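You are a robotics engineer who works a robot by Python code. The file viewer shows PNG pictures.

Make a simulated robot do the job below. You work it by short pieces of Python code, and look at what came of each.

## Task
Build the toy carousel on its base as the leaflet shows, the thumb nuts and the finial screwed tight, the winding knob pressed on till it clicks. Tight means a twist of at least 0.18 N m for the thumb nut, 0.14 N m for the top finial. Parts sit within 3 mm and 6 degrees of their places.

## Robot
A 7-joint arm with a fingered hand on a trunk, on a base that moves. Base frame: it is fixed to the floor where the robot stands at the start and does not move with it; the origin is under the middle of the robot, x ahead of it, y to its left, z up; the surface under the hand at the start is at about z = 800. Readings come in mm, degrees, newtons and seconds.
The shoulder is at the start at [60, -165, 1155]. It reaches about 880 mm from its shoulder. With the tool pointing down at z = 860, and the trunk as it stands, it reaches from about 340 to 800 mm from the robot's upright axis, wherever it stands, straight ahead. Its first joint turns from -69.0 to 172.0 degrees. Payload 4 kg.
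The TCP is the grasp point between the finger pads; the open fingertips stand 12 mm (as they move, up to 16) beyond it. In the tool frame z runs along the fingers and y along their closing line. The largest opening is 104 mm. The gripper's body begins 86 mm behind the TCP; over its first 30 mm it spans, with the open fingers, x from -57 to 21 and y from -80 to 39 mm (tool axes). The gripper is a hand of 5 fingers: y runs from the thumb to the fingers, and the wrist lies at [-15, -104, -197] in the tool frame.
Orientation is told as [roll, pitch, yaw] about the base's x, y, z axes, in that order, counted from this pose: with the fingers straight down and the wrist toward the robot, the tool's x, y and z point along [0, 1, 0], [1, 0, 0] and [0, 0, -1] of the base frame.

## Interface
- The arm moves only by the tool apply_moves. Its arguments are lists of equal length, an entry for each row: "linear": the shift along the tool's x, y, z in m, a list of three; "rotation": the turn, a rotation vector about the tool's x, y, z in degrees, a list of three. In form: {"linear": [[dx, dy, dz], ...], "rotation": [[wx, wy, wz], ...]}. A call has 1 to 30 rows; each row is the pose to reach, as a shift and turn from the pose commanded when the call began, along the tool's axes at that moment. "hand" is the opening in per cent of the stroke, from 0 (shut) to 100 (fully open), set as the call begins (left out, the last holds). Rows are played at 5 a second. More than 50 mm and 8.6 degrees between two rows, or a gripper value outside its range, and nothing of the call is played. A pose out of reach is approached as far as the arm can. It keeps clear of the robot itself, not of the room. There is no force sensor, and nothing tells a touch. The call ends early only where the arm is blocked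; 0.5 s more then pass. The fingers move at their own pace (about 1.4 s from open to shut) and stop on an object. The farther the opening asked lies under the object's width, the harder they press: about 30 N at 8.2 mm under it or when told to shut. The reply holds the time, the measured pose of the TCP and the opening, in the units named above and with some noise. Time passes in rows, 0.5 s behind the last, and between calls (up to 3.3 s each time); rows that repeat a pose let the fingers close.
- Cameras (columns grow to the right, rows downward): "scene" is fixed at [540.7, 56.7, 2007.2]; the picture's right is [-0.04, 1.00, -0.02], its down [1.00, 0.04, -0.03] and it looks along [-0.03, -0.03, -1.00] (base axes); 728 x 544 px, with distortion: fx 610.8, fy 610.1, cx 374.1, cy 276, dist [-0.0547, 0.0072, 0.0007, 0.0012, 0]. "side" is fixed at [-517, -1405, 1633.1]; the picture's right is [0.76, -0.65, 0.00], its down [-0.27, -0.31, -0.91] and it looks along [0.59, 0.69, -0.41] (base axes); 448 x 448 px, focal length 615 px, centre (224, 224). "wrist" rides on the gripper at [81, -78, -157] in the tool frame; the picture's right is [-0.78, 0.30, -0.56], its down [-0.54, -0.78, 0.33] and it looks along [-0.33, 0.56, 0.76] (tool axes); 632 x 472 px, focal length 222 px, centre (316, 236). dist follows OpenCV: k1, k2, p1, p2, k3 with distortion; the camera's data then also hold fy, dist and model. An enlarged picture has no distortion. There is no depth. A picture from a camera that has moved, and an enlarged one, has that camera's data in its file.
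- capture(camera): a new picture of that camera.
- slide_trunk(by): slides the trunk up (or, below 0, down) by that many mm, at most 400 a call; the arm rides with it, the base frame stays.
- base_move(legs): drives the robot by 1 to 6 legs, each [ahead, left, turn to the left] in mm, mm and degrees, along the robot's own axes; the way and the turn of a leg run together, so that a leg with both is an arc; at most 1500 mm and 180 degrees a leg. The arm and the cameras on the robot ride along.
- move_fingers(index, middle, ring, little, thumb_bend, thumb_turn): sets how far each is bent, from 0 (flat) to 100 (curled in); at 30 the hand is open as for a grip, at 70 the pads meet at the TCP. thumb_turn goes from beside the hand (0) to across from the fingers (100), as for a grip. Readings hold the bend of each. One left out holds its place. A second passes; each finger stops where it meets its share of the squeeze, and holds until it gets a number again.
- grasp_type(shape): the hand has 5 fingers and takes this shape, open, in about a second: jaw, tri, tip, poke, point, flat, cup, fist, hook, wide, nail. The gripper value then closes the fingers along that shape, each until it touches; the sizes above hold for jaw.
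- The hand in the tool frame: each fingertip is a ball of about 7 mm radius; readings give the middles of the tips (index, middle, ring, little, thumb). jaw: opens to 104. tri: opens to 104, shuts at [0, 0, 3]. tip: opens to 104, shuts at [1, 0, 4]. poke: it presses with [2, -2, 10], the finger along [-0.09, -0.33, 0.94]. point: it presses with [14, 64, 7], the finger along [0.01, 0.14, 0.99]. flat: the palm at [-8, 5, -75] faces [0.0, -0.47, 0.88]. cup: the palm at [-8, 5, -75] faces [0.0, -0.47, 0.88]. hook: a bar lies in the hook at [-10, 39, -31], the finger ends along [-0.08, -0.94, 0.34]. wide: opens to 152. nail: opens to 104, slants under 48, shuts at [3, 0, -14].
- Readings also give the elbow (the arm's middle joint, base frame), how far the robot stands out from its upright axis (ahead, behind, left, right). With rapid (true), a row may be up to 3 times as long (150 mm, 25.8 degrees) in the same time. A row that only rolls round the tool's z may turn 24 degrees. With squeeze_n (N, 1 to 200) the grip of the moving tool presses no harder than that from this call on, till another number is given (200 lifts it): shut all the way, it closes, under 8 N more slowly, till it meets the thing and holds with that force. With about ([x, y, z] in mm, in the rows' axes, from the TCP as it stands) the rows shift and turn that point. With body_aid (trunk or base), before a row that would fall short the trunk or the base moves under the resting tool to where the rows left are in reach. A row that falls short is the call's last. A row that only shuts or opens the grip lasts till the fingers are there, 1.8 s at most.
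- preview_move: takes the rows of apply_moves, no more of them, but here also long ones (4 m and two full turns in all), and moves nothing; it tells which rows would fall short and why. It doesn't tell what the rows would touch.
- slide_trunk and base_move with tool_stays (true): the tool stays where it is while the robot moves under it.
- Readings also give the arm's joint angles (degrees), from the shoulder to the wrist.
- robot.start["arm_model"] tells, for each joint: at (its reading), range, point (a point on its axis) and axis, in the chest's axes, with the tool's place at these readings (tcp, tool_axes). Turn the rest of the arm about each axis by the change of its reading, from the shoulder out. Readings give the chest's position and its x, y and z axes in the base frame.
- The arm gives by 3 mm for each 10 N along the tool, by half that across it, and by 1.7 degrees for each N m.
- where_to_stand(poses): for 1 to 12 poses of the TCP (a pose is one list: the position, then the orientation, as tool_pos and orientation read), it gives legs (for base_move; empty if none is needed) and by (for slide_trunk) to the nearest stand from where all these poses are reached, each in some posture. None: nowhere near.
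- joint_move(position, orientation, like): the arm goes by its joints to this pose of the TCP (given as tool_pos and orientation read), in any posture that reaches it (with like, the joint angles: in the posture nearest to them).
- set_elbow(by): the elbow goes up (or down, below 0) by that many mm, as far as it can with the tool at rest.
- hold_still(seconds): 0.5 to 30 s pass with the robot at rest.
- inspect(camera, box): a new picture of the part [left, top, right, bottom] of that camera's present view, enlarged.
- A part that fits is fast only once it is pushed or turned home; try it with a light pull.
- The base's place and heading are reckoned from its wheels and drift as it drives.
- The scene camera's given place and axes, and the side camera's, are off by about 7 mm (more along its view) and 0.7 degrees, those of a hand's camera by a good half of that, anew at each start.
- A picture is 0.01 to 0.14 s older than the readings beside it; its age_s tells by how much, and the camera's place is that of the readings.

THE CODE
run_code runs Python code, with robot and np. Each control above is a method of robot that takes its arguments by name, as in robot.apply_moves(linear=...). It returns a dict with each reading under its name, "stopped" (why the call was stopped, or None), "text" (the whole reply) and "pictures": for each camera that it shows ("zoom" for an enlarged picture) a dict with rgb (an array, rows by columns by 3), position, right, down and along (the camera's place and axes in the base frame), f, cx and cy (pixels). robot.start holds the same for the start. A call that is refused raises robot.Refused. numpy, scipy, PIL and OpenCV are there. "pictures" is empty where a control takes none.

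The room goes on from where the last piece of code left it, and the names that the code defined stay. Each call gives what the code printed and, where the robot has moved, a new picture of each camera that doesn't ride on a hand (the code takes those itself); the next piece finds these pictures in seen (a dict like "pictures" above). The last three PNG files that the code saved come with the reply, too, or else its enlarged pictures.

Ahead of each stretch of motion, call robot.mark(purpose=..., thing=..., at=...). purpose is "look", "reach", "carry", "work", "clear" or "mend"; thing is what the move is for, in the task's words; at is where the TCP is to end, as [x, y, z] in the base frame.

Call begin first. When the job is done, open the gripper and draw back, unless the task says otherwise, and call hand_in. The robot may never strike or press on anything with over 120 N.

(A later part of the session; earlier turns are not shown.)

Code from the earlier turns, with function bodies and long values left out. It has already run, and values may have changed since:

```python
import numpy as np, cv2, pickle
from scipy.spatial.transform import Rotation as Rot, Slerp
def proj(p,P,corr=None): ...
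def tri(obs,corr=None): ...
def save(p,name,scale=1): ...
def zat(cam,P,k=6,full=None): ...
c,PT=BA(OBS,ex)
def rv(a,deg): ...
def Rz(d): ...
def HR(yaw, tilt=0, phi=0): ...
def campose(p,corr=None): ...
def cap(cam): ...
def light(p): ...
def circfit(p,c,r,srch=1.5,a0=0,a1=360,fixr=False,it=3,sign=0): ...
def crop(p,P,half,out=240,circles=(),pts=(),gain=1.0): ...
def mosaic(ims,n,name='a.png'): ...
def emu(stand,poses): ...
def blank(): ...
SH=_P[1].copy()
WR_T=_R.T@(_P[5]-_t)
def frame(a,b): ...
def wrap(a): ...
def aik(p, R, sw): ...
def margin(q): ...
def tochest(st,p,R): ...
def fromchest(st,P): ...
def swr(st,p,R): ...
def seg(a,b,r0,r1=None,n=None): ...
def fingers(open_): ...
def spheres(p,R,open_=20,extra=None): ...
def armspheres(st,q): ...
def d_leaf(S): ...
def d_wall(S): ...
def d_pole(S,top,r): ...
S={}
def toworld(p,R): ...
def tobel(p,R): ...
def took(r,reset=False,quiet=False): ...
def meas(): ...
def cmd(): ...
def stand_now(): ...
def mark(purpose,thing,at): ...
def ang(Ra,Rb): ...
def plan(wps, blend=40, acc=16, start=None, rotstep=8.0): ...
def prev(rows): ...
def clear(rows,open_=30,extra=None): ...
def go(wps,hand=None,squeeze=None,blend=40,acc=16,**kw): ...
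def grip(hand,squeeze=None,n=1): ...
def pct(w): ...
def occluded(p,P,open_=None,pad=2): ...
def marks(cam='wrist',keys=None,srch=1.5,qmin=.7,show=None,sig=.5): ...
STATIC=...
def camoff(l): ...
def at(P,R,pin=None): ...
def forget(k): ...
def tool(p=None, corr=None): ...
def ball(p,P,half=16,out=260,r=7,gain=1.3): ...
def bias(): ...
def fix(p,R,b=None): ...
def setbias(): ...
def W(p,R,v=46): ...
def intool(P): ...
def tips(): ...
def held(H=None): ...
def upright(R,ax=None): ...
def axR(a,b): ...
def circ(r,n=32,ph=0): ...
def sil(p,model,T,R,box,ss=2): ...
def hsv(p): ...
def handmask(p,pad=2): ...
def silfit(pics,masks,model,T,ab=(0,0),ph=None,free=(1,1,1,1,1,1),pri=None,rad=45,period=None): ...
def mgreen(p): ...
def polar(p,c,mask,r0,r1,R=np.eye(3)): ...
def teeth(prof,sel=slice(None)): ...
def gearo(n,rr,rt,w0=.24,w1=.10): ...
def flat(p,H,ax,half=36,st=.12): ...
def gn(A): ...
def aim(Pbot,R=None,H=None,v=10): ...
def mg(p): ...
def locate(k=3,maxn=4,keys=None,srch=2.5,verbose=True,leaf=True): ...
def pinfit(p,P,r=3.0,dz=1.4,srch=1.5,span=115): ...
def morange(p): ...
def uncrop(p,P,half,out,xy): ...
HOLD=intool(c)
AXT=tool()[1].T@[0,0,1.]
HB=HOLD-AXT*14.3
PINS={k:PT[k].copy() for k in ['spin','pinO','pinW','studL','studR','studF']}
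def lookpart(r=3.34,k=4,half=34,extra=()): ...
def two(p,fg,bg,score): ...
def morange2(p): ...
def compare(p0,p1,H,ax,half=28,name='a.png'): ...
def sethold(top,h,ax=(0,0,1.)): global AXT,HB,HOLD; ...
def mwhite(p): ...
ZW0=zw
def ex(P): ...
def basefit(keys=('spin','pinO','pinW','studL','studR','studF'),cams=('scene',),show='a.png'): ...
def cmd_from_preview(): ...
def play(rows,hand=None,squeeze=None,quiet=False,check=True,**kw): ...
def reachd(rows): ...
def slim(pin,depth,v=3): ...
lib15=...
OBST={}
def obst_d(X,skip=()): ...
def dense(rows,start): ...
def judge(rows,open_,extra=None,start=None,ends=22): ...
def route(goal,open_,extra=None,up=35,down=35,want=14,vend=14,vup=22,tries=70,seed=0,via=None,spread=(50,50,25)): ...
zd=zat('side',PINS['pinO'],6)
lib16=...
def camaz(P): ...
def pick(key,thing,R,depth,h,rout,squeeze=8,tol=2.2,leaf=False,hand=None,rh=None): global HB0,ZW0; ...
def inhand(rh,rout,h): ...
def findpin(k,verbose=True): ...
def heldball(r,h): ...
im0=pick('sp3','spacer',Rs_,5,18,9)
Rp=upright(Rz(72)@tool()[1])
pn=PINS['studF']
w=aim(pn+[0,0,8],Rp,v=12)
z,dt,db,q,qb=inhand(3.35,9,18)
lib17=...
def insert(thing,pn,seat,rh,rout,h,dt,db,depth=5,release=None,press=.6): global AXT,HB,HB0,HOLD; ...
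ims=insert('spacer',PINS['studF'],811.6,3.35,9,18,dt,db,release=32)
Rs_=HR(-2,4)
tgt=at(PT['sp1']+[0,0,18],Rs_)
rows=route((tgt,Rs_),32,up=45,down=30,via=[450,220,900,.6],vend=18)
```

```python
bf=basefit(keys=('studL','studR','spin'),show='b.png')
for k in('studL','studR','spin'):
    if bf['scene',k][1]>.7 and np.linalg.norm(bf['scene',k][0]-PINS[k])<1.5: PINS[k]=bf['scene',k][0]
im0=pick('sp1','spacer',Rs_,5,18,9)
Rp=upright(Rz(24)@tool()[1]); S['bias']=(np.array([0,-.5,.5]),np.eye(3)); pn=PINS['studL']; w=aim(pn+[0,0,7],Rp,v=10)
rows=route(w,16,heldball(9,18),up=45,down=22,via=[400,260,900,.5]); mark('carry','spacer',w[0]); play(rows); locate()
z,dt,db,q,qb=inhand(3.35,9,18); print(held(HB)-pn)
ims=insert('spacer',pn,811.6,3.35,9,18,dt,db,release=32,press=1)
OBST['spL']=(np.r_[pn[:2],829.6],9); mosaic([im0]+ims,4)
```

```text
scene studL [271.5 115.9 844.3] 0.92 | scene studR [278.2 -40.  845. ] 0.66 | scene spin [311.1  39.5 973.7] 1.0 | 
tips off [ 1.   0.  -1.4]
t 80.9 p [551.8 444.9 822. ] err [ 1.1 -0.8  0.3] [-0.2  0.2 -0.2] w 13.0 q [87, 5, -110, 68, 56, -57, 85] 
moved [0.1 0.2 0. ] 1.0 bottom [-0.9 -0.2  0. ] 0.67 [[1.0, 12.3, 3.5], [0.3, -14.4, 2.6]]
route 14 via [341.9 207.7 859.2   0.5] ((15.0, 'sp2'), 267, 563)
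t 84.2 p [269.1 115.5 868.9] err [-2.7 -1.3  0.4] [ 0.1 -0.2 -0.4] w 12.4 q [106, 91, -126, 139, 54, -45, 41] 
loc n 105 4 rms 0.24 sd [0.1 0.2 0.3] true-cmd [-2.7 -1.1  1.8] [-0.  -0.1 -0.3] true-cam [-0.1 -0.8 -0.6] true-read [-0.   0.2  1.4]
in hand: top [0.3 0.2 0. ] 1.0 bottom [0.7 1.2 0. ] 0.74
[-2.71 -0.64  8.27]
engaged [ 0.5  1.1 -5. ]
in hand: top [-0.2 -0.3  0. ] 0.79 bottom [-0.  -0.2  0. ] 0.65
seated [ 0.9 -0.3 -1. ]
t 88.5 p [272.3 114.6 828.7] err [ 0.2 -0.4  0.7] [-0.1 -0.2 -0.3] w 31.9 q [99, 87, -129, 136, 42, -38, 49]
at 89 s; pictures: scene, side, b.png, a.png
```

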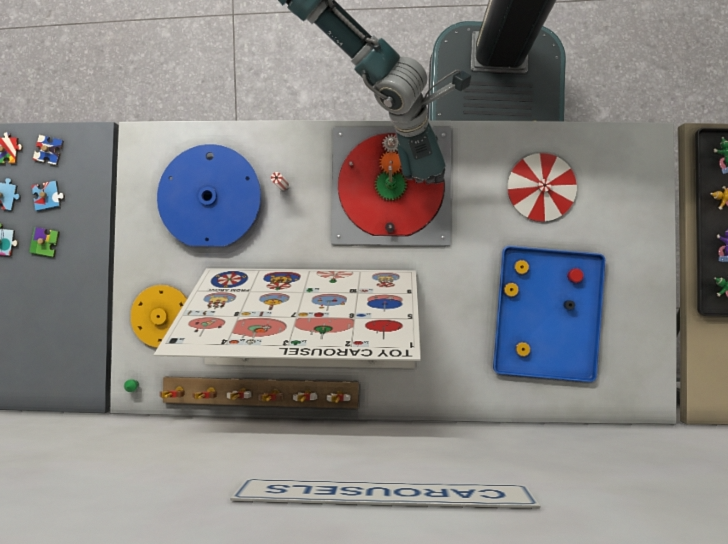

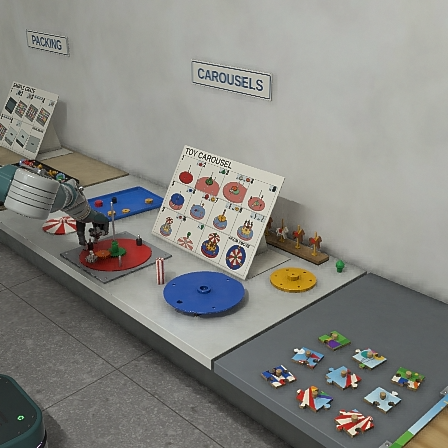

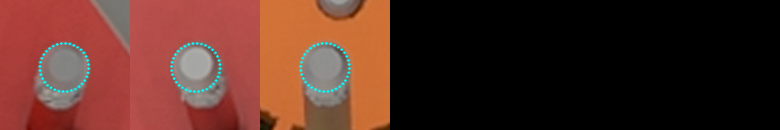

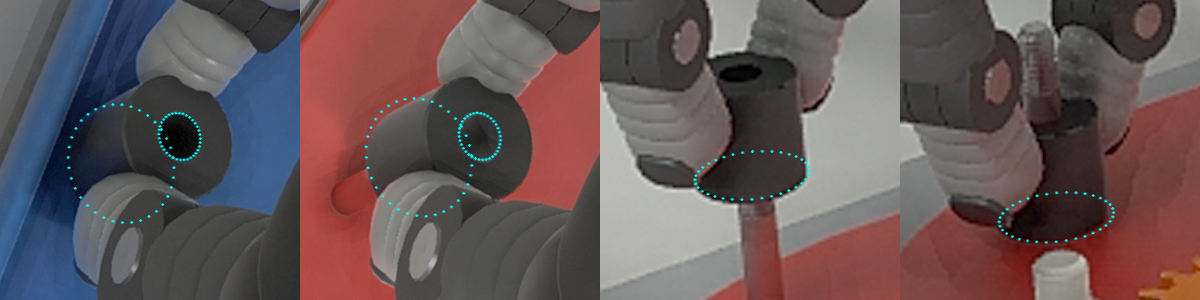

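```python
Rs_=HR(10,4); S['bias']=(np.zeros(3),np.eye(3)); tgt=at(PT['sp2']+[0,0,18],Rs_)
rows=route((tgt,Rs_),32,up=42,down=30,via=[400,250,900,.5],vend=18)
mark('reach','spacer',tgt); play(rows); print(locate())
bf=basefit(keys=('studL','studR','spin'),show='b.png')
im0=pick('sp2','spacer',Rs_,5,18,9)
Rp=upright(Rz(-10)@tool()[1]); S['bias']=(np.array([0,-.5,.8]),np.eye(3)); pn=PINS['studR']; w=aim(pn+[0,0,7],Rp,v=10)
rows=route(w,16,heldball(9,18),up=45,down=22,via=[420,0,1000,.5],tries=140,want=16)
D=dense(rows,cmd()); print(np.array([p for p,R in rows]).round(0).tolist(),prev(rows)); mosaic([im0],1)
```

```text
route 14 via [319.3 237.3 897.1   0.8] ((14.0, 'studL'), 267, 526)
t 91.8 p [528.6 397.  845.7] err [-0.3 -1.8  0.4] [-0.2 -0.2 -0.2] w 31.8 q [88, 18, -106, 83, 54, -53, 74] 
loc n 0 3 rms 0.19 sd [0.4 0.3 0.3] true-cmd [-0.6 -2.4  0.8] [-0.2 -0.1 -0.1] true-cam [-0.5  0.  -0.2] true-read [-0.3 -0.6  0.3]
{'sp2': ([0.6, -0.1], 1.0), 'n1': ([0.5, -0.1], 1.0), 'n2': ([0.5, -0.2], 1.0)}
scene studL [271.  115.8 844.3] 0.49 | scene studR [278.3 -40.1 845. ] 0.7 | scene spin [311.2  39.4 973.7] 0.97 | 
tips off [0.6 0.1 0.6]
t 94.8 p [529.1 399.5 820.8] err [-0.2 -0.8 -1. ] [-0.2 -0.2 -0.2] w 13.2 q [86, 17, -108, 81, 52, -51, 75] 
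moved [0.3 0.2 0. ] 1.0 bottom [-0.5  0.6  0. ] 0.71 [[0.8, 11.9, 4.1], [0.3, -14.5, 3.9]]
route 17 via [365.7 -26.  922.1  -0.3] ((23.1, 'studR'), 330, 525)
[[529.0, 400.0, 834.0], [529.0, 399.0, 855.0], [521.0, 380.0, 869.0], [506.0, 339.0, 875.0], [490.0, 297.0, 880.0], [474.0, 256.0, 886.0], [458.0, 214.0, 891.0], [442.0, 172.0, 896.0], [426.0, 131.0, 902.0], [410.0, 89.0, 907.0], [394.0, 47.0, 913.0], [377.0, 6.0, 918.0], [346.0, -25.0, 914.0], [309.0, -35.0, 900.0], [283.0, -39.0, 890.0], [278.0, -40.0, 877.0], [278.0, -40.0, 867.0]] every row is in reach
at 95 s; pictures: scene, side, b.png, a.png
```

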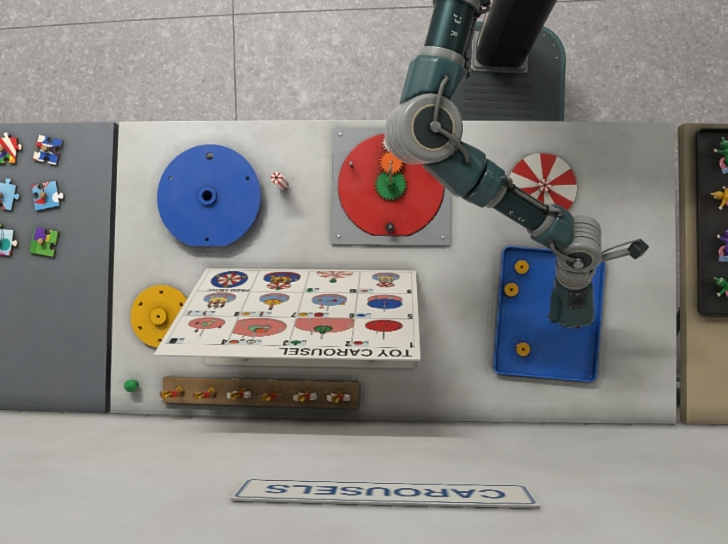

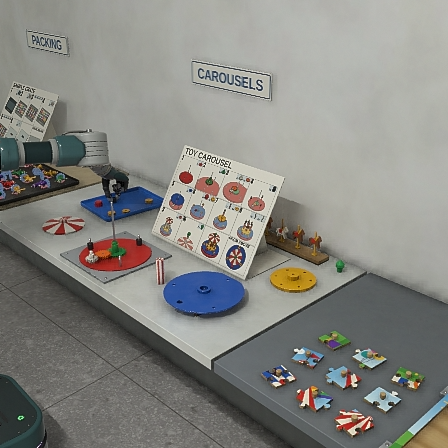

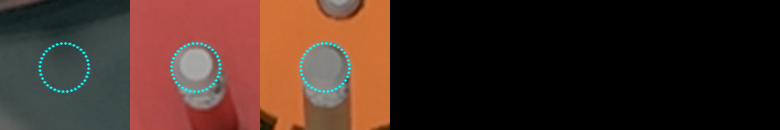

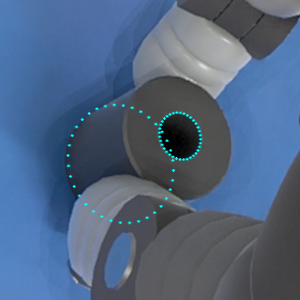

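```python
PINS['studR'][:2]=[278.2,-40.0]; pn=PINS['studR']; w=aim(pn+[0,0,7],Rp,v=10)
rows=route(w,16,heldball(9,18),up=45,down=24,via=[378,-35,945,0.3],tries=1)
mark('carry','spacer',w[0]); play(rows); locate()
z,dt,db,q,qb=inhand(3.35,9,18); print(held(HB)-pn)
ims=insert('spacer',pn,811.6,3.35,9,18,dt,db,release=32,press=1)
OBST['spR']=(np.r_[pn[:2],829.6],9); mosaic(ims,3)
P=PT['dhub']; mosaic([crop(zat('side',P,6),P,30,400,gain=1.4),crop(zat('scene',P,6),P,30,400,gain=1.4),crop(zat('side',PT['dR'],5),PT['dR']+[-30,10,-10],70,400,gain=1.4)],3,'b.png'); print(P,PT['dL'],PT['dF'],PT['dR'],PT['dW'])
```

```text
route 18 via [378.  -35.  945.    0.3] ((22.9, 'studR'), 329, 525)
t 99.4 p [276.2 -39.4 867.2] err [-2.2  0.1  0.5] [-0.  0. -0.] w 12.8 q [103, 108, -118, 127, 62, -45, 31] 
loc n 217 0 rms 0.59 sd [0.2 0.2 0.3] true-cmd [-0.9 -0.2  1.4] [ 0.   0.  -0.1] true-cam [-0.1 -0.4  0.7] true-read [ 1.3 -0.2  0.8]
in hand: top [ 0.1 -0.1  0. ] 1.0 bottom [-1. -1.  0.] 0.54
[-0.87  0.33  7.55]
engaged [-0.2 -0.6 -4. ]
in hand: top [ 0.1 -0.1  0. ] 1.0 bottom [ 0.1 -0.1  0. ] 0.63
seated [ 0.2 -0.1  0. ]
t 103.8 p [278.3 -39.6 825.7] err [-0.5 -0.2  0.3] [ 0.   0.1 -0.1] w 31.2 q [102, 105, -126, 124, 54, -38, 36] 
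[ 353.59 -320.94  835.87] [ 314.44 -244.75  826.75] [ 439.64 -317.8   827.01] [ 320.99 -399.93  826.69] [ 273.02 -324.09  827.64]
at 104 s; pictures: scene, side, a.png, b.png
```

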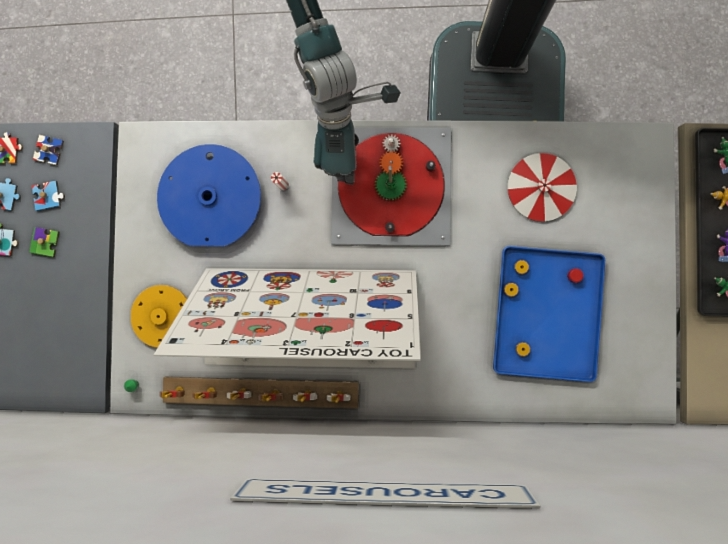

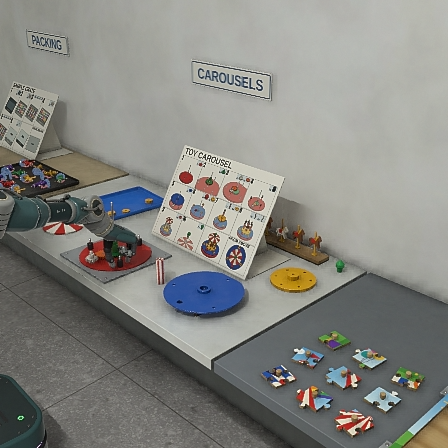

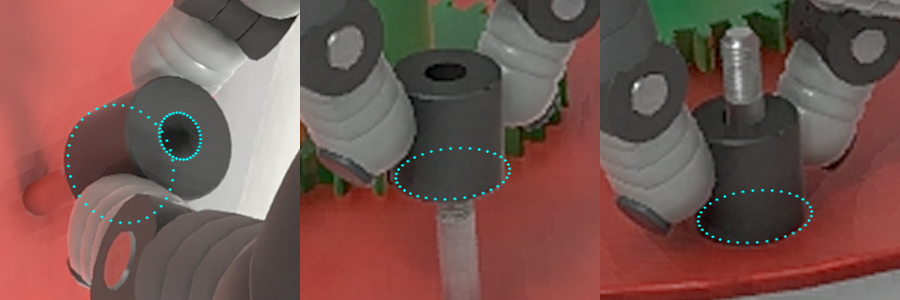

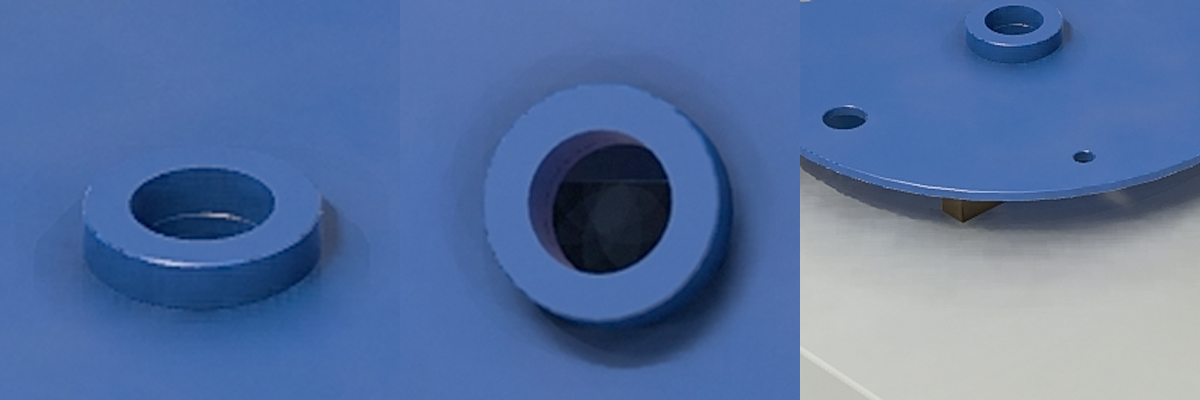

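```python
fs=cap('scene'); fd=cap('side'); P=PT['dhub'].copy(); ps=zat('scene',P,6,fs); pd=zat('side',P,6,fd)
c1=circfit(ps,P,10.9,1.5,a0=100,a1=330); c1o=circfit(ps,P,18,1.5,a0=160,a1=330); c2=circfit(pd,P,10.9,2,fixr=True); print(c1,c1o,c2)
hubtop=tri([(ps,proj(ps,c1[0])),(pd,proj(pd,c2[0]))]); print('hub top',hubtop)
print(circfit(pd,hubtop-[0,0,7.5],18,1.5,a0=170,a1=290,fixr=True))
DK={}
for k,r in dict(dL=3.9,dF=3.9,dR=3.9,dW=7.8).items():
    a=zat('scene',PT[k],6,fs); b=zat('side',PT[k],6,fd); ca=circfit(a,PT[k],r,1.2); cb=circfit(b,PT[k],ca[1],1.5,fixr=True); DK[k]=tri([(a,proj(a,ca[0])),(b,proj(b,cb[0]))]); print(k,DK[k],round(ca[1],2),round(ca[2],2),round(cb[2],2))
def rigid2(A,B):
    A=np.asarray(A)[:,:2];B=np.asarray(B)[:,:2]; a=A-A.mean(0); b=B-B.mean(0); th=np.degrees(np.arctan2((a[:,0]*b[:,1]-a[:,1]*b[:,0]).sum(),(a*b).sum())); Rm=Rz(th)[:2,:2]; t=B.mean(0)-Rm@A.mean(0); return th,t,A@Rm.T+t-B
print(rigid2([DK['dL'],DK['dF'],DK['dR'],DK['dW'],hubtop],[PINS[k] for k in('studL','studF','studR','pinW','spin')]))
OBST['deck']=(np.r_[hubtop[:2],827],100); OBST['dhub']=(hubtop,18)
Rd=HR(-22,28); S['bias']=(np.zeros(3),np.eye(3)); tgt=at(hubtop+[0,0,20],Rd)
rows=route((tgt,Rd),50,up=45,down=30,via=[310,-180,935,.5],vend=14); print(prev(rows)); blank()
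```

```text
(array([ 353.93, -320.89,  835.87]), np.float64(10.887649702669068), 0.9888888888888889) (array([ 353.77, -320.79,  835.87]), np.float64(17.71455158387375), 0.9666666666666667) (array([ 353.17, -322.01,  835.87]), 10.9, 0.9666666666666667)
hub top [ 353.85 -321.12  835.21]
(array([ 353.42, -321.47,  827.71]), 18, 0.5232558139534884)
dL [ 314.51 -244.78  826.87] 3.92 0.93 0.52
dF [ 439.65 -317.85  827.05] 3.84 0.97 0.57
dR [ 320.74 -399.8   826.55] 3.33 0.72 0.46
dW [ 273.25 -323.82  826.55] 7.5 0.79 0.52
(np.float64(0.23846914782852996), array([-44.07, 358.97]), array([[-0.09, -0.42],
       [-0.05, -0.05],
       [ 0.14,  0.51],
       [-0.02,  0.17],
       [ 0.03, -0.21]]))
route 12 via [316.8 -91.4 883.1   0.5] ((-45.7, 'deck'), 337, 620)
every row is in reach
at 104 s; pictures: scene, side, a.png
```

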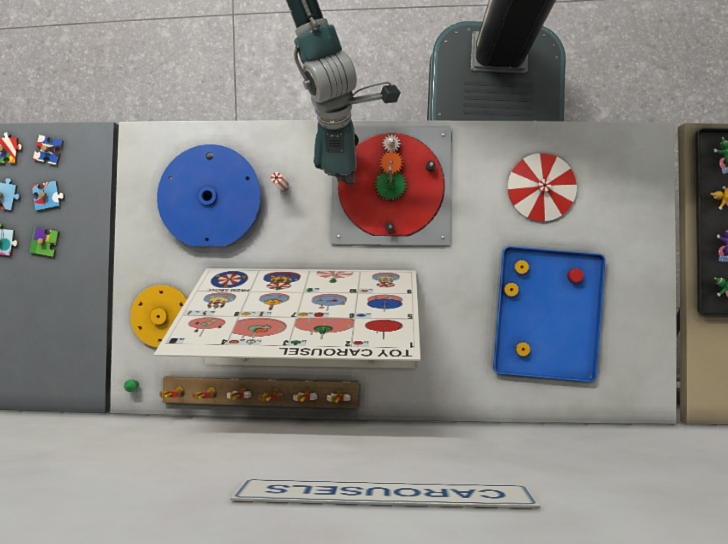

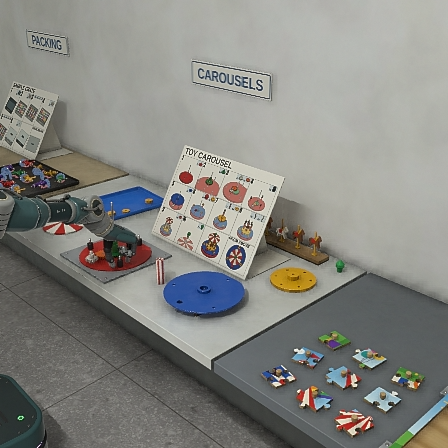

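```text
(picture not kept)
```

```python
lib18=r'''
def d_pole(S,top,r):
    a=np.linalg.norm(S[:,:2]-top[:2],axis=1)-r; b=S[:,2]-top[2]
    return (np.where((a<0)&(b<0),np.maximum(a,b),np.hypot(np.maximum(a,0),np.maximum(b,0)))-S[:,3]).min()
'''
open('lib18.py','w').write(lib18); exec(lib18)
rows=route((tgt,Rd),50,up=45,down=30,via=[310,-180,935,.5],vend=12,want=18)
mark('reach','deck',tgt); play(rows,hand=pct(50)); print(locate())
zw=zat('wrist',hubtop,4); c=circfit(zw,hubtop,10.9,2,fixr=True); print(c,hubtop,tips()[[0,4]],S['r']['fingertips'])
mosaic([crop(zw,hubtop,45,400,circles=[(c[0],10.9)]),crop(zat('side',hubtop,6),hubtop+[0,0,20],55,400,gain=1.3)],2)
```

```text
route 13 via [ 344.7 -253.5  910.2    0.5] ((18.8, 'col'), 337, 620)
t 107.4 p [ 351.8 -322.1  859.6] err [-1.4  0.6  1.2] [-0.2 -0.1 -0.3] w 47.7 q [97, 87, -125, 51, 157, -46, -35] 
loc n 150 2 rms 0.14 sd [0.1 0.1 0.2] true-cmd [-1.6 -0.4  1.8] [-0.2 -0.1 -0.1] true-cam [-0.3 -0.5  0.3] true-read [-0.1 -1.1  0.6]
{'col': ([-0.1, 0.0], 0.87), 'plat': ([0.2, -0.0], 1.0), 'dL': ([0.2, 0.0], 0.67), 'dF': ([0.1, -0.2], 0.68)}
(array([ 353.93, -321.17,  835.21]), 10.9, 0.9310344827586207) [ 353.85 -321.12  835.21] [[ 381.28 -333.06  857.02]
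 [ 321.89 -310.25  857.67]] [[0.2, 31.2, 3.8], [-9.0, -4.2, -46.5], [-25.2, -7.2, -56.1], [-36.4, -8.9, -62.2], [-0.5, -32.4, 2.5]]
at 107 s; pictures: scene, side, a.png
```

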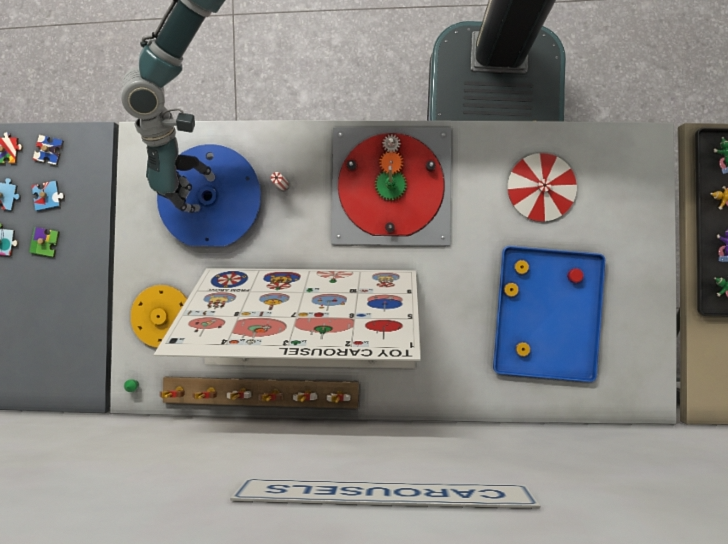

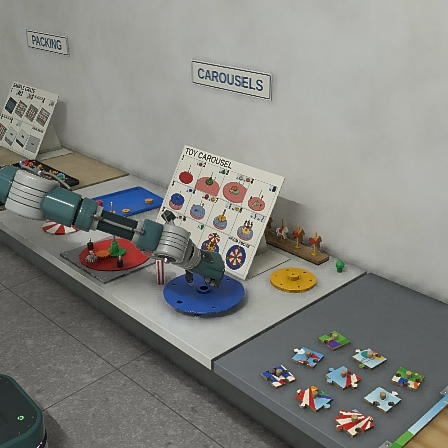

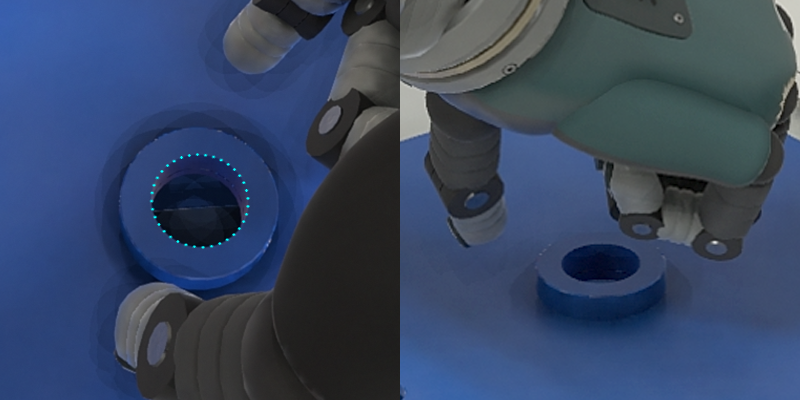

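```python
S['bias']=(np.array([-1.,-.3,.8]),np.eye(3)); PIN=np.array([0,-.3,3.2])
w=W(at([hubtop[0],hubtop[1],833.0],Rd),Rd,7); mark('reach','deck',w[0]); go([w],acc=4); locate(); d=tips()[[0,4]]-hubtop; print(d,tool()[1].T@d.mean(0))
if d[:,2].max()<0.2 and np.hypot(*d.mean(0)[:2])<2.2:
    for k in('dL','dF','dR'): STATIC.pop(k,None)
    grip(0,16); locate(); print(S['r']['fingertips'],tips()[[0,4]]-hubtop)
ZW0=zat('wrist',hubtop,4); c=circfit(ZW0,hubtop,10.9,2,fixr=True); print(c)
mosaic([crop(ZW0,hubtop,45,400,circles=[(c[0],10.9)]),crop(zat('side',hubtop,6),hubtop+[0,0,10],45,400,gain=1.3)],2)
```

```text
t 108.7 p [ 352.5 -321.7  838.5] err [-2.1  0.7  3.4] [-0.2 -0.1 -0.2] w 47.9 q [85, 85, -118, 49, 163, -44, -40] 
loc n 91 4 rms 0.21 sd [0.1 0.1 0.1] true-cmd [-2.2  0.   4.6] [-0.2 -0.1 -0.2] true-cam [ 0.3 -0.6 -0.4] true-read [-0.1 -0.6  1.2]
[[ 28.13 -11.16   1.22]
 [-31.22  11.76   1.87]] [ 0.45 -1.54 -1.52]
(array([ 353.89, -321.15,  835.21]), 10.9, 0.963855421686747)
at 109 s; pictures: scene, side, a.png
```

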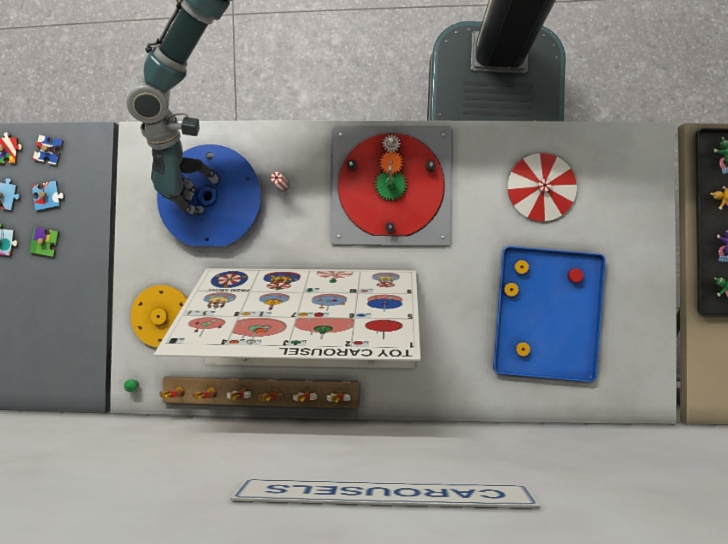

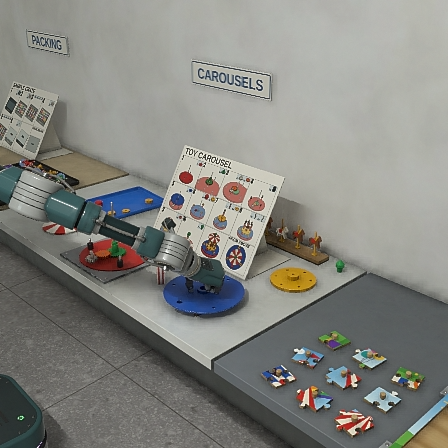

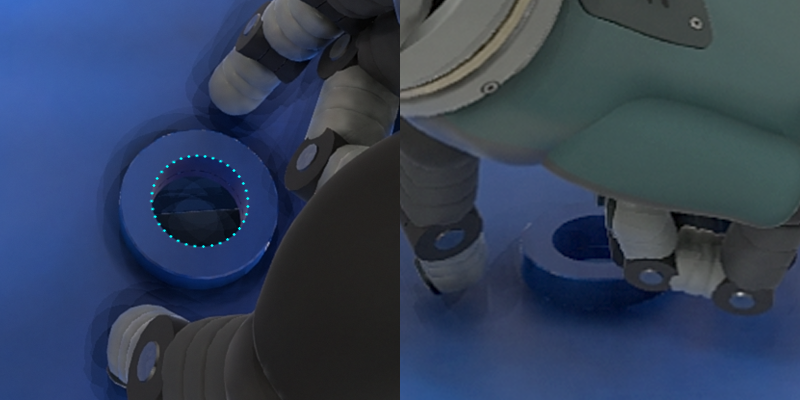

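```python
T=tips(); ims=[]
for c_,k in(('side',6),('wrist',6),('scene',6)):
    for i in(4,0):
        P=T[i]; p=zat(c_,P,k); im=crop(p,P,20,260,circles=[(np.r_[P[:2],826.8],3),(P,7)],gain=1.8); ims.append(im)
mosaic(ims,3)
P=tool()[0]+tool()[1]@[-35,20,-25]; save(crop(zat('side',P,6),P,45,520,gain=1.8,circles=[(np.r_[(tool()[0]+tool()[1]@[x,22,-25])[:2],826.8],4) for x in(-10,-28,-44)]),'b.png')
print(S['r']['bend'],S['r']['fingertips'])
```

```text
[50.0, 93.0, 95.0, 96.0, 52.0, 100.0] [[0.2, 31.2, 3.8], [-9.0, -4.2, -46.5], [-25.2, -7.2, -56.1], [-36.4, -8.9, -62.2], [-0.5, -32.4, 2.5]]
at 109 s; pictures: a.png, b.png
```

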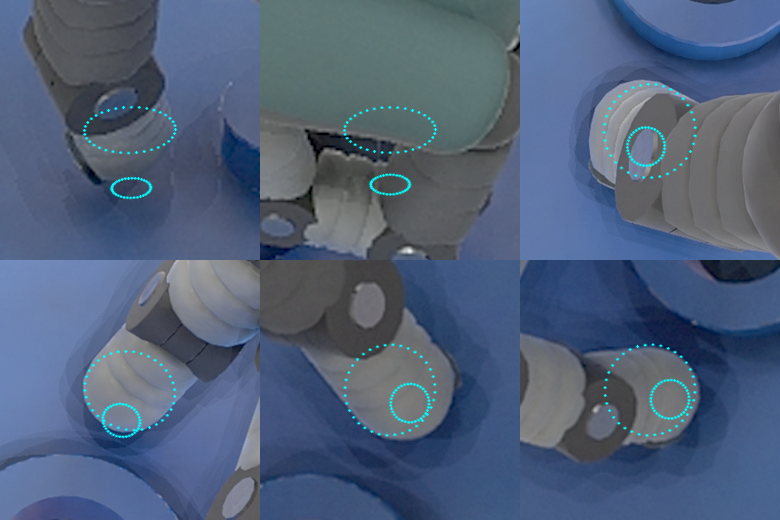

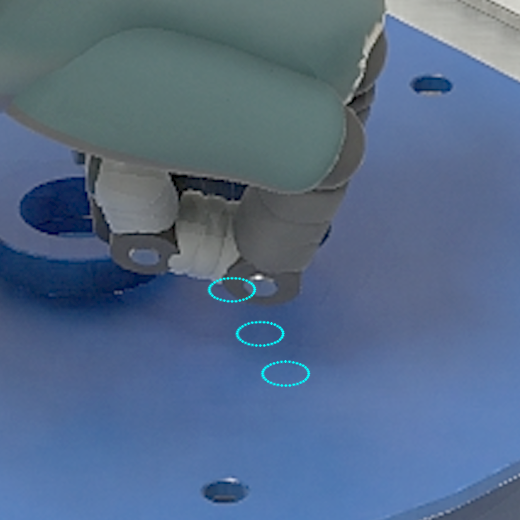

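```python
took(robot.hold_still(seconds=0.5)); locate(); print(tips()[[0,4]]-hubtop); blank()
```

```text
t 109.2 p [ 352.6 -321.8  838.4] err [-2.   0.6  3.3] [-0.2 -0.1 -0.2] w 47.9 q [85, 85, -118, 49, 163, -44, -39] 
loc n 68 4 rms 0.25 sd [0.1 0.1 0.2] true-cmd [-2.2 -0.1  4.5] [-0.2  0.  -0.2] true-cam [ 0.2 -0.6 -0.3] true-read [-0.2 -0.7  1.2]
[[ 28.17 -11.29   1.08]
 [-31.18  11.61   1.86]]
at 109 s; pictures: scene, side, a.png
```

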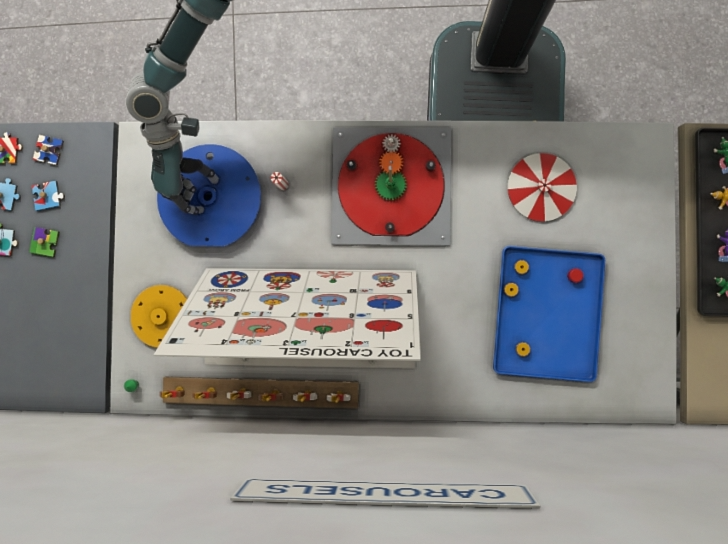

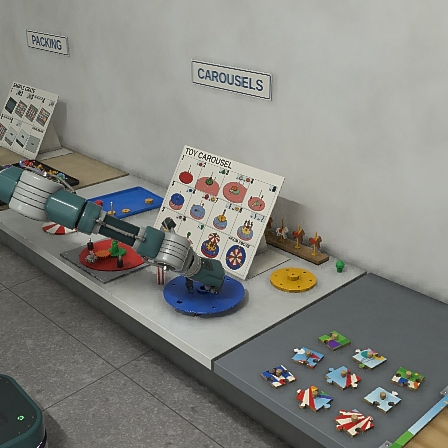

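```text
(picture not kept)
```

```python
cp,cR=cmd(); mark('reach','deck',cp+[1,0,-3.5]); go([(cp+[1.2,-.3,-3.5],cR,2)]); locate(); d=tips()[[0,4]]-hubtop; print(d,S['r']['fingertips']); blank()
```

```text
t 110.0 p [ 353.5 -322.2  836.9] err [-2.3  0.5  5.3] [-0.1 -0.4 -0.4] w 50.5 q [79, 84, -112, 48, 163, -45, -40] 
loc n 68 3 rms 0.37 sd [0.2 0.1 0.2] true-cmd [-2.4 -0.7  7.1] [-0.2 -0.3 -0.4] true-cam [ 0.9 -0.1  0.2] true-read [-0.1 -1.2  1.8]
[[ 29.05 -12.39   0.2 ]
 [-31.41  12.84   2.34]] [[0.0, 31.2, 3.9], [-9.0, -4.2, -46.5], [-25.2, -7.2, -56.1], [-36.4, -8.9, -62.2], [1.5, -34.3, 1.8]]
at 110 s; pictures: scene, side, a.png
```

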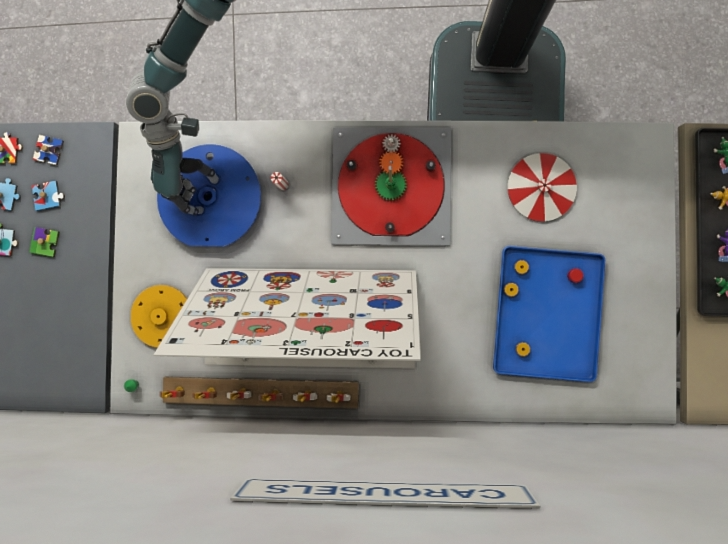

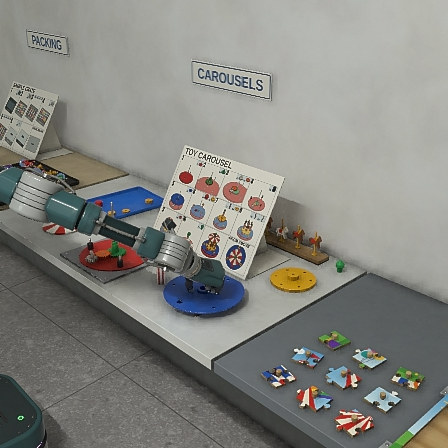

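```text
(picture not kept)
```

```python
cp,cR=cmd(); th=np.array([0,-30,3.]); ax=cR[:,0].copy(); ax[2]=0; ax/=np.linalg.norm(ax)
Rn=rv(ax,1.5)@cR; 
print((Rn-cR)@[0,61,0])
pn_=cp+cR@th-Rn@th+[0.3,0,4.3]
mark('reach','deck',pn_); go([(pn_,Rn,3)],quiet=True)
for k in('dL','dF','dR'): STATIC.pop(k,None)
grip(0,16); locate(); print(S['r']['fingertips'],tips()[[0,4]]-hubtop)
ZW0=zat('wrist',hubtop,4); c=circfit(ZW0,hubtop,10.9,2,fixr=True); print(c)
T=tips(); mosaic([crop(ZW0,hubtop,40,400,circles=[(c[0],10.9)],gain=1.4),crop(zat('side',hubtop,6),T[4],22,400,gain=1.8),crop(zat('scene',hubtop,6),hubtop,40,400,gain=1.4)],3)
```

```text
[-0.02  0.01 -1.6 ]
t 111.6 p [ 356.5 -322.4  839.3] err [0.3 0.2 4.2] [-0.3 -0.6 -0.4] w 41.5 q [76, 84, -107, 47, 159, -46, -37] 
loc n 66 2 rms 0.12 sd [0.1 0.1 0.2] true-cmd [ 0.1 -1.   4.3] [-0.4 -0.4 -0.4] true-cam [0.5 0.1 0. ] true-read [-0.3 -1.2  0.1]
[[0.1, 27.9, 3.9], [-9.0, -4.2, -46.5], [-25.2, -7.2, -56.1], [-36.4, -8.9, -62.2], [-0.5, -25.9, 3.5]] [[ 28.83 -11.41   0.28]
 [-21.18   8.41   1.24]]
(array([ 354.19, -320.85,  835.21]), 10.9, 0.9642857142857143)
at 112 s; pictures: scene, side, a.png
```

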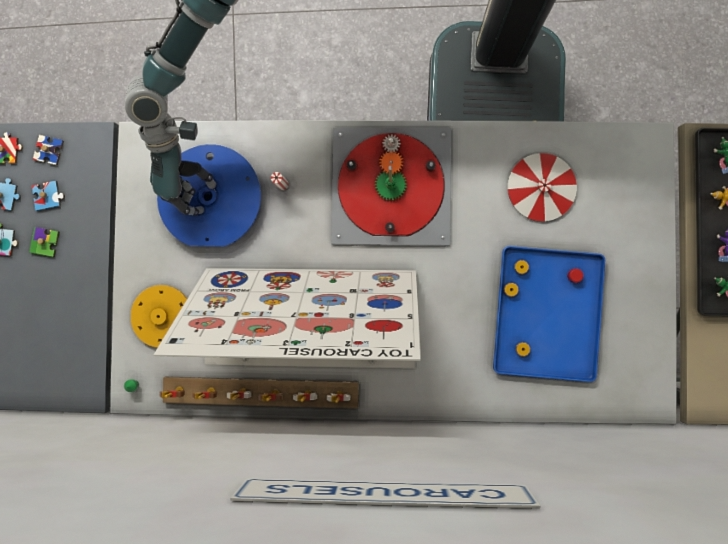

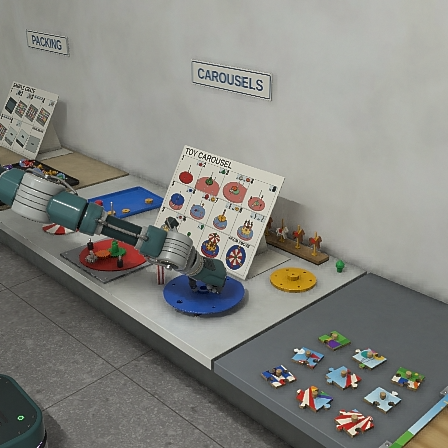

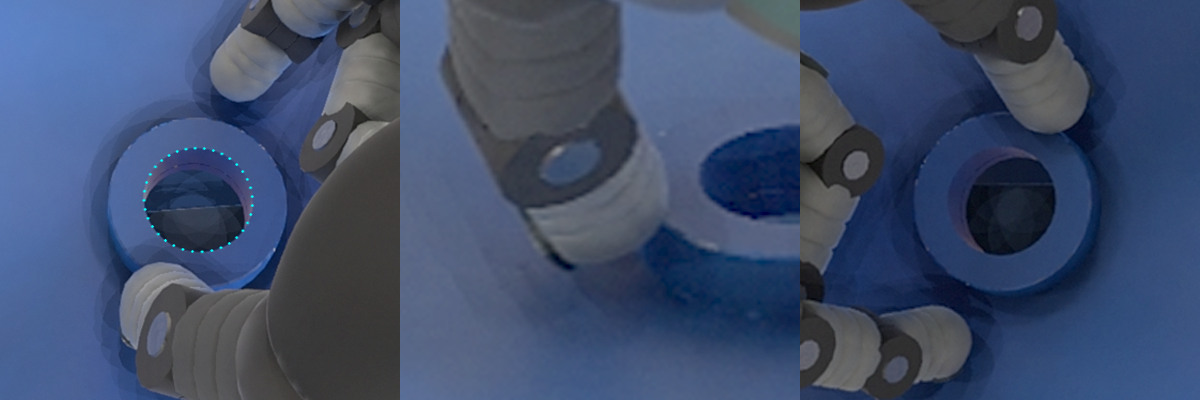

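```python
cp,cR=cmd(); yh=cR[:,1].copy(); yh[2]=0
pn_=cp+[0,0,3.4]-yh*2; mark('reach','deck',pn_); play([(pn_,cR)]*4,hand=0,squeeze=16); locate(); print(S['r']['fingertips'],tips()[[0,4]]-hubtop)
ZW0=zat('wrist',hubtop,4); c=circfit(ZW0,hubtop,10.9,2,fixr=True); print(c)
T=tips(); mosaic([crop(ZW0,hubtop,40,400,circles=[(c[0],10.9)],gain=1.4),crop(zat('side',hubtop,6),T[4],22,400,gain=1.8),crop(zat('scene',hubtop,6),hubtop,40,400,gain=1.4)],3)
```

```text
t 112.9 p [ 351.9 -322.   842.2] err [-2.4 -0.1  3.7] [-0.2 -0.2 -0.3] w 24.8 q [77, 85, -106, 49, 157, -46, -35] 
loc n 67 2 rms 0.16 sd [0.1 0.1 0.2] true-cmd [-0.6  0.3  4.1] [-0.3 -0.1 -0.4] true-cam [1.  0.6 0.4] true-read [1.8 0.4 0.4]
[[1.3, 12.5, 1.9], [-8.6, -3.6, -52.1], [-25.4, -6.7, -60.0], [-35.5, -8.2, -66.2], [0.8, -19.7, 1.5]] [[ 12.09  -3.31   5.96]
 [-17.91   8.37   6.83]]
(array([ 354.53, -322.21,  835.21]), 10.9, 0.3835616438356164)
at 113 s; pictures: scene, side, a.png
```

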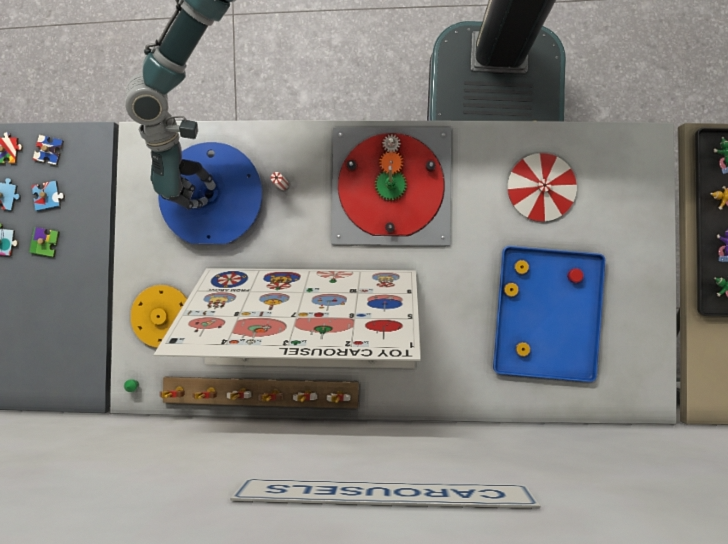

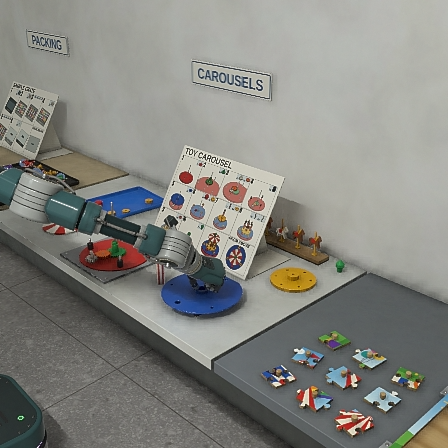

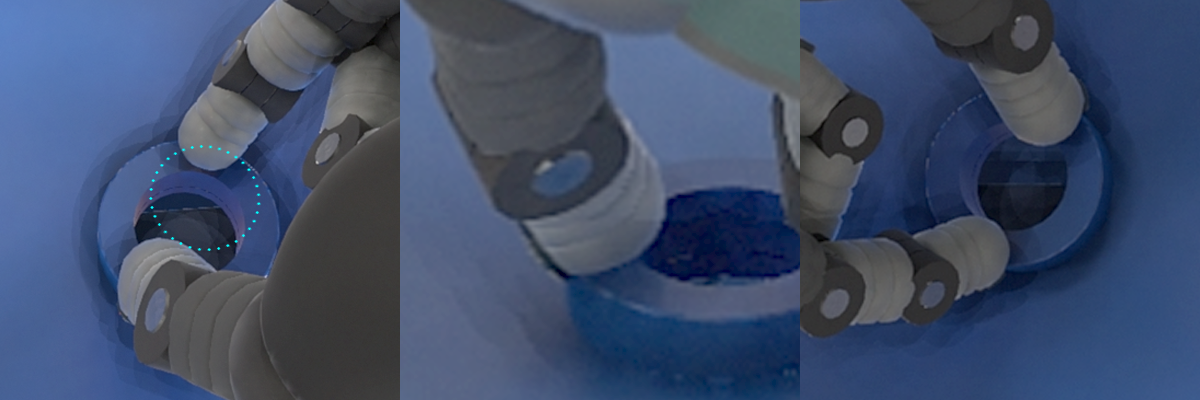

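```python
cp,cR=cmd(); c1z=cp[2]-3.4
mark('mend','deck',cp+[0,0,3]); play([(cp+[0,0,2],cR),(cp+[0,0,3],cR),(cp+[0,0,3],cR)],hand=pct(49),quiet=True); locate()
zw=zat('wrist',hubtop,4); c=circfit(zw,hubtop+[-5,2,0],10.9,3,fixr=True,it=4); cs=circfit(zat('scene',hubtop,6),c[0],10.9,1.5,fixr=True); print(c,cs); hub2=(c[0]+cs[0])/2
d=tips()[[0,4]].mean(0)-hub2; print(d,S['r']['fingertips'])
cp,cR=cmd(); pn_=np.r_[cp[:2]-d[:2],c1z+.2]
mark('mend','deck',pn_); go([(pn_+[0,0,5],cR,4),(pn_,cR,3)],blend=2); locate(); print(tips()[[0,4]]-hub2,S['r']['fingertips']); hubtop=hub2
T=tips(); mosaic([crop(zat('wrist',hubtop,4),hubtop,40,400,circles=[(hubtop,10.9)],gain=1.4),crop(zat('side',hubtop,6),T[4],22,400,gain=1.8)],2)
```

```text
loc n 67 2 rms 0.22 sd [0.2 0.1 0.2] true-cmd [-0.3  0.3  2.2] [-0.3  0.  -0.3] true-cam [0.6 1.7 0.7] true-read [-0.1 -0.5  1.1]
(array([ 349.34, -318.95,  835.21]), 10.9, 0.9438202247191011) (array([ 349.23, -318.85,  835.21]), 10.9, 0.9240506329113924)
[ 4.8  -0.68  5.14] [[0.5, 31.6, 4.2], [-9.5, -4.1, -47.1], [-24.3, -7.6, -56.0], [-35.7, -8.0, -61.7], [-0.1, -32.8, 3.4]]
t 114.9 p [ 349.  -320.3  838.4] err [-0.5  0.9  3.1] [-0.3 -0.1 -0.3] w 49.1 q [76, 86, -106, 50, 158, -45, -36] 
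loc n 67 2 rms 0.16 sd [0.1 0.1 0.2] true-cmd [-0.1  0.4  4.3] [-0.2 -0.2 -0.4] true-cam [0.9 0.5 0.9] true-read [ 0.4 -0.5  1.2]
[[ 29.87 -10.99   0.58]
 [-29.15  12.98   1.09]] [[1.2, 31.1, 4.1], [-9.5, -4.1, -47.1], [-24.8, -6.8, -54.6], [-35.7, -8.0, -61.7], [0.5, -32.6, 4.7]]
at 115 s; pictures: scene, side, a.png
```

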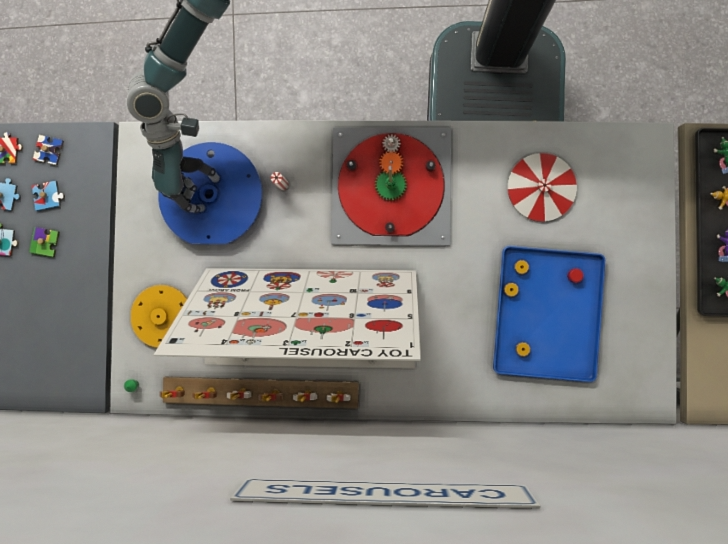

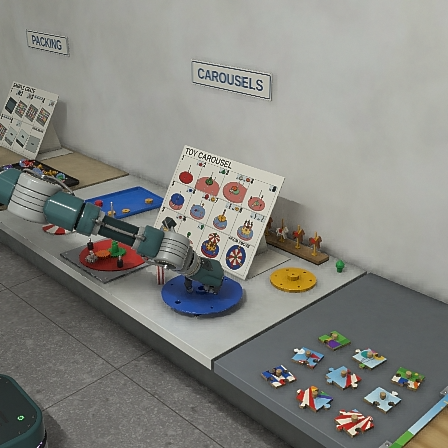

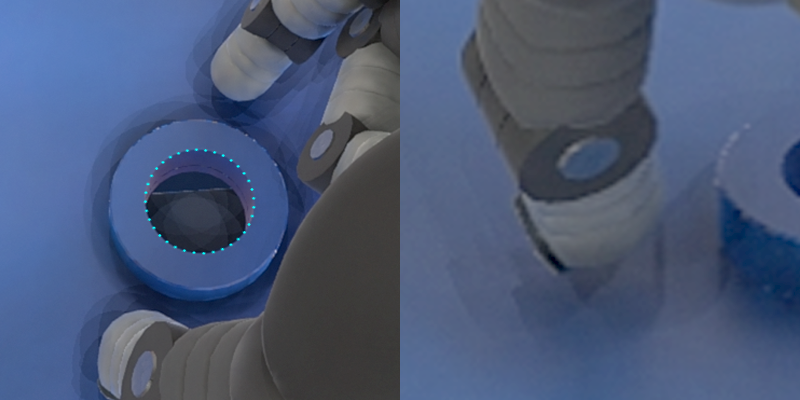

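```python
mark('mend','deck',cmd()[0]); play([cmd()]*7,hand=0,squeeze=12,check=False); locate(); print(S['r']['fingertips'],tips()[[0,4]]-hubtop)
ZW0=zat('wrist',hubtop,4); c=circfit(ZW0,hubtop,10.9,2,fixr=True); print(c)
T=tips(); mosaic([crop(ZW0,hubtop,40,400,circles=[(c[0],10.9)],gain=1.4),crop(zat('side',hubtop,6),T[4],22,400,gain=1.8),crop(zat('scene',hubtop,6),hubtop,40,400,gain=1.4)],3)
```

```text
t 117.3 p [ 348.8 -320.2  838.7] err [-0.7  1.   3.4] [ 0.  -0.1 -0.3] w 25.3 q [76, 86, -106, 49, 158, -46, -36] 
loc n 69 2 rms 0.20 sd [0.1 0.1 0.2] true-cmd [-0.4  0.5  4.7] [-0.2 -0.1 -0.4] true-cam [ 1.6 -0.9  0.8] true-read [ 0.3 -0.5  1.3]
[[-0.2, 20.4, 4.6], [-8.1, -3.5, -57.1], [-24.9, -6.2, -63.7], [-35.9, -6.5, -70.4], [1.5, -20.6, 3.2]] [[ 19.28  -7.73   0.07]
 [-18.26   8.64   3.07]]
(array([ 348.68, -318.8 ,  835.21]), 10.9, 0.8933333333333333)
at 117 s; pictures: scene, side, a.png
```

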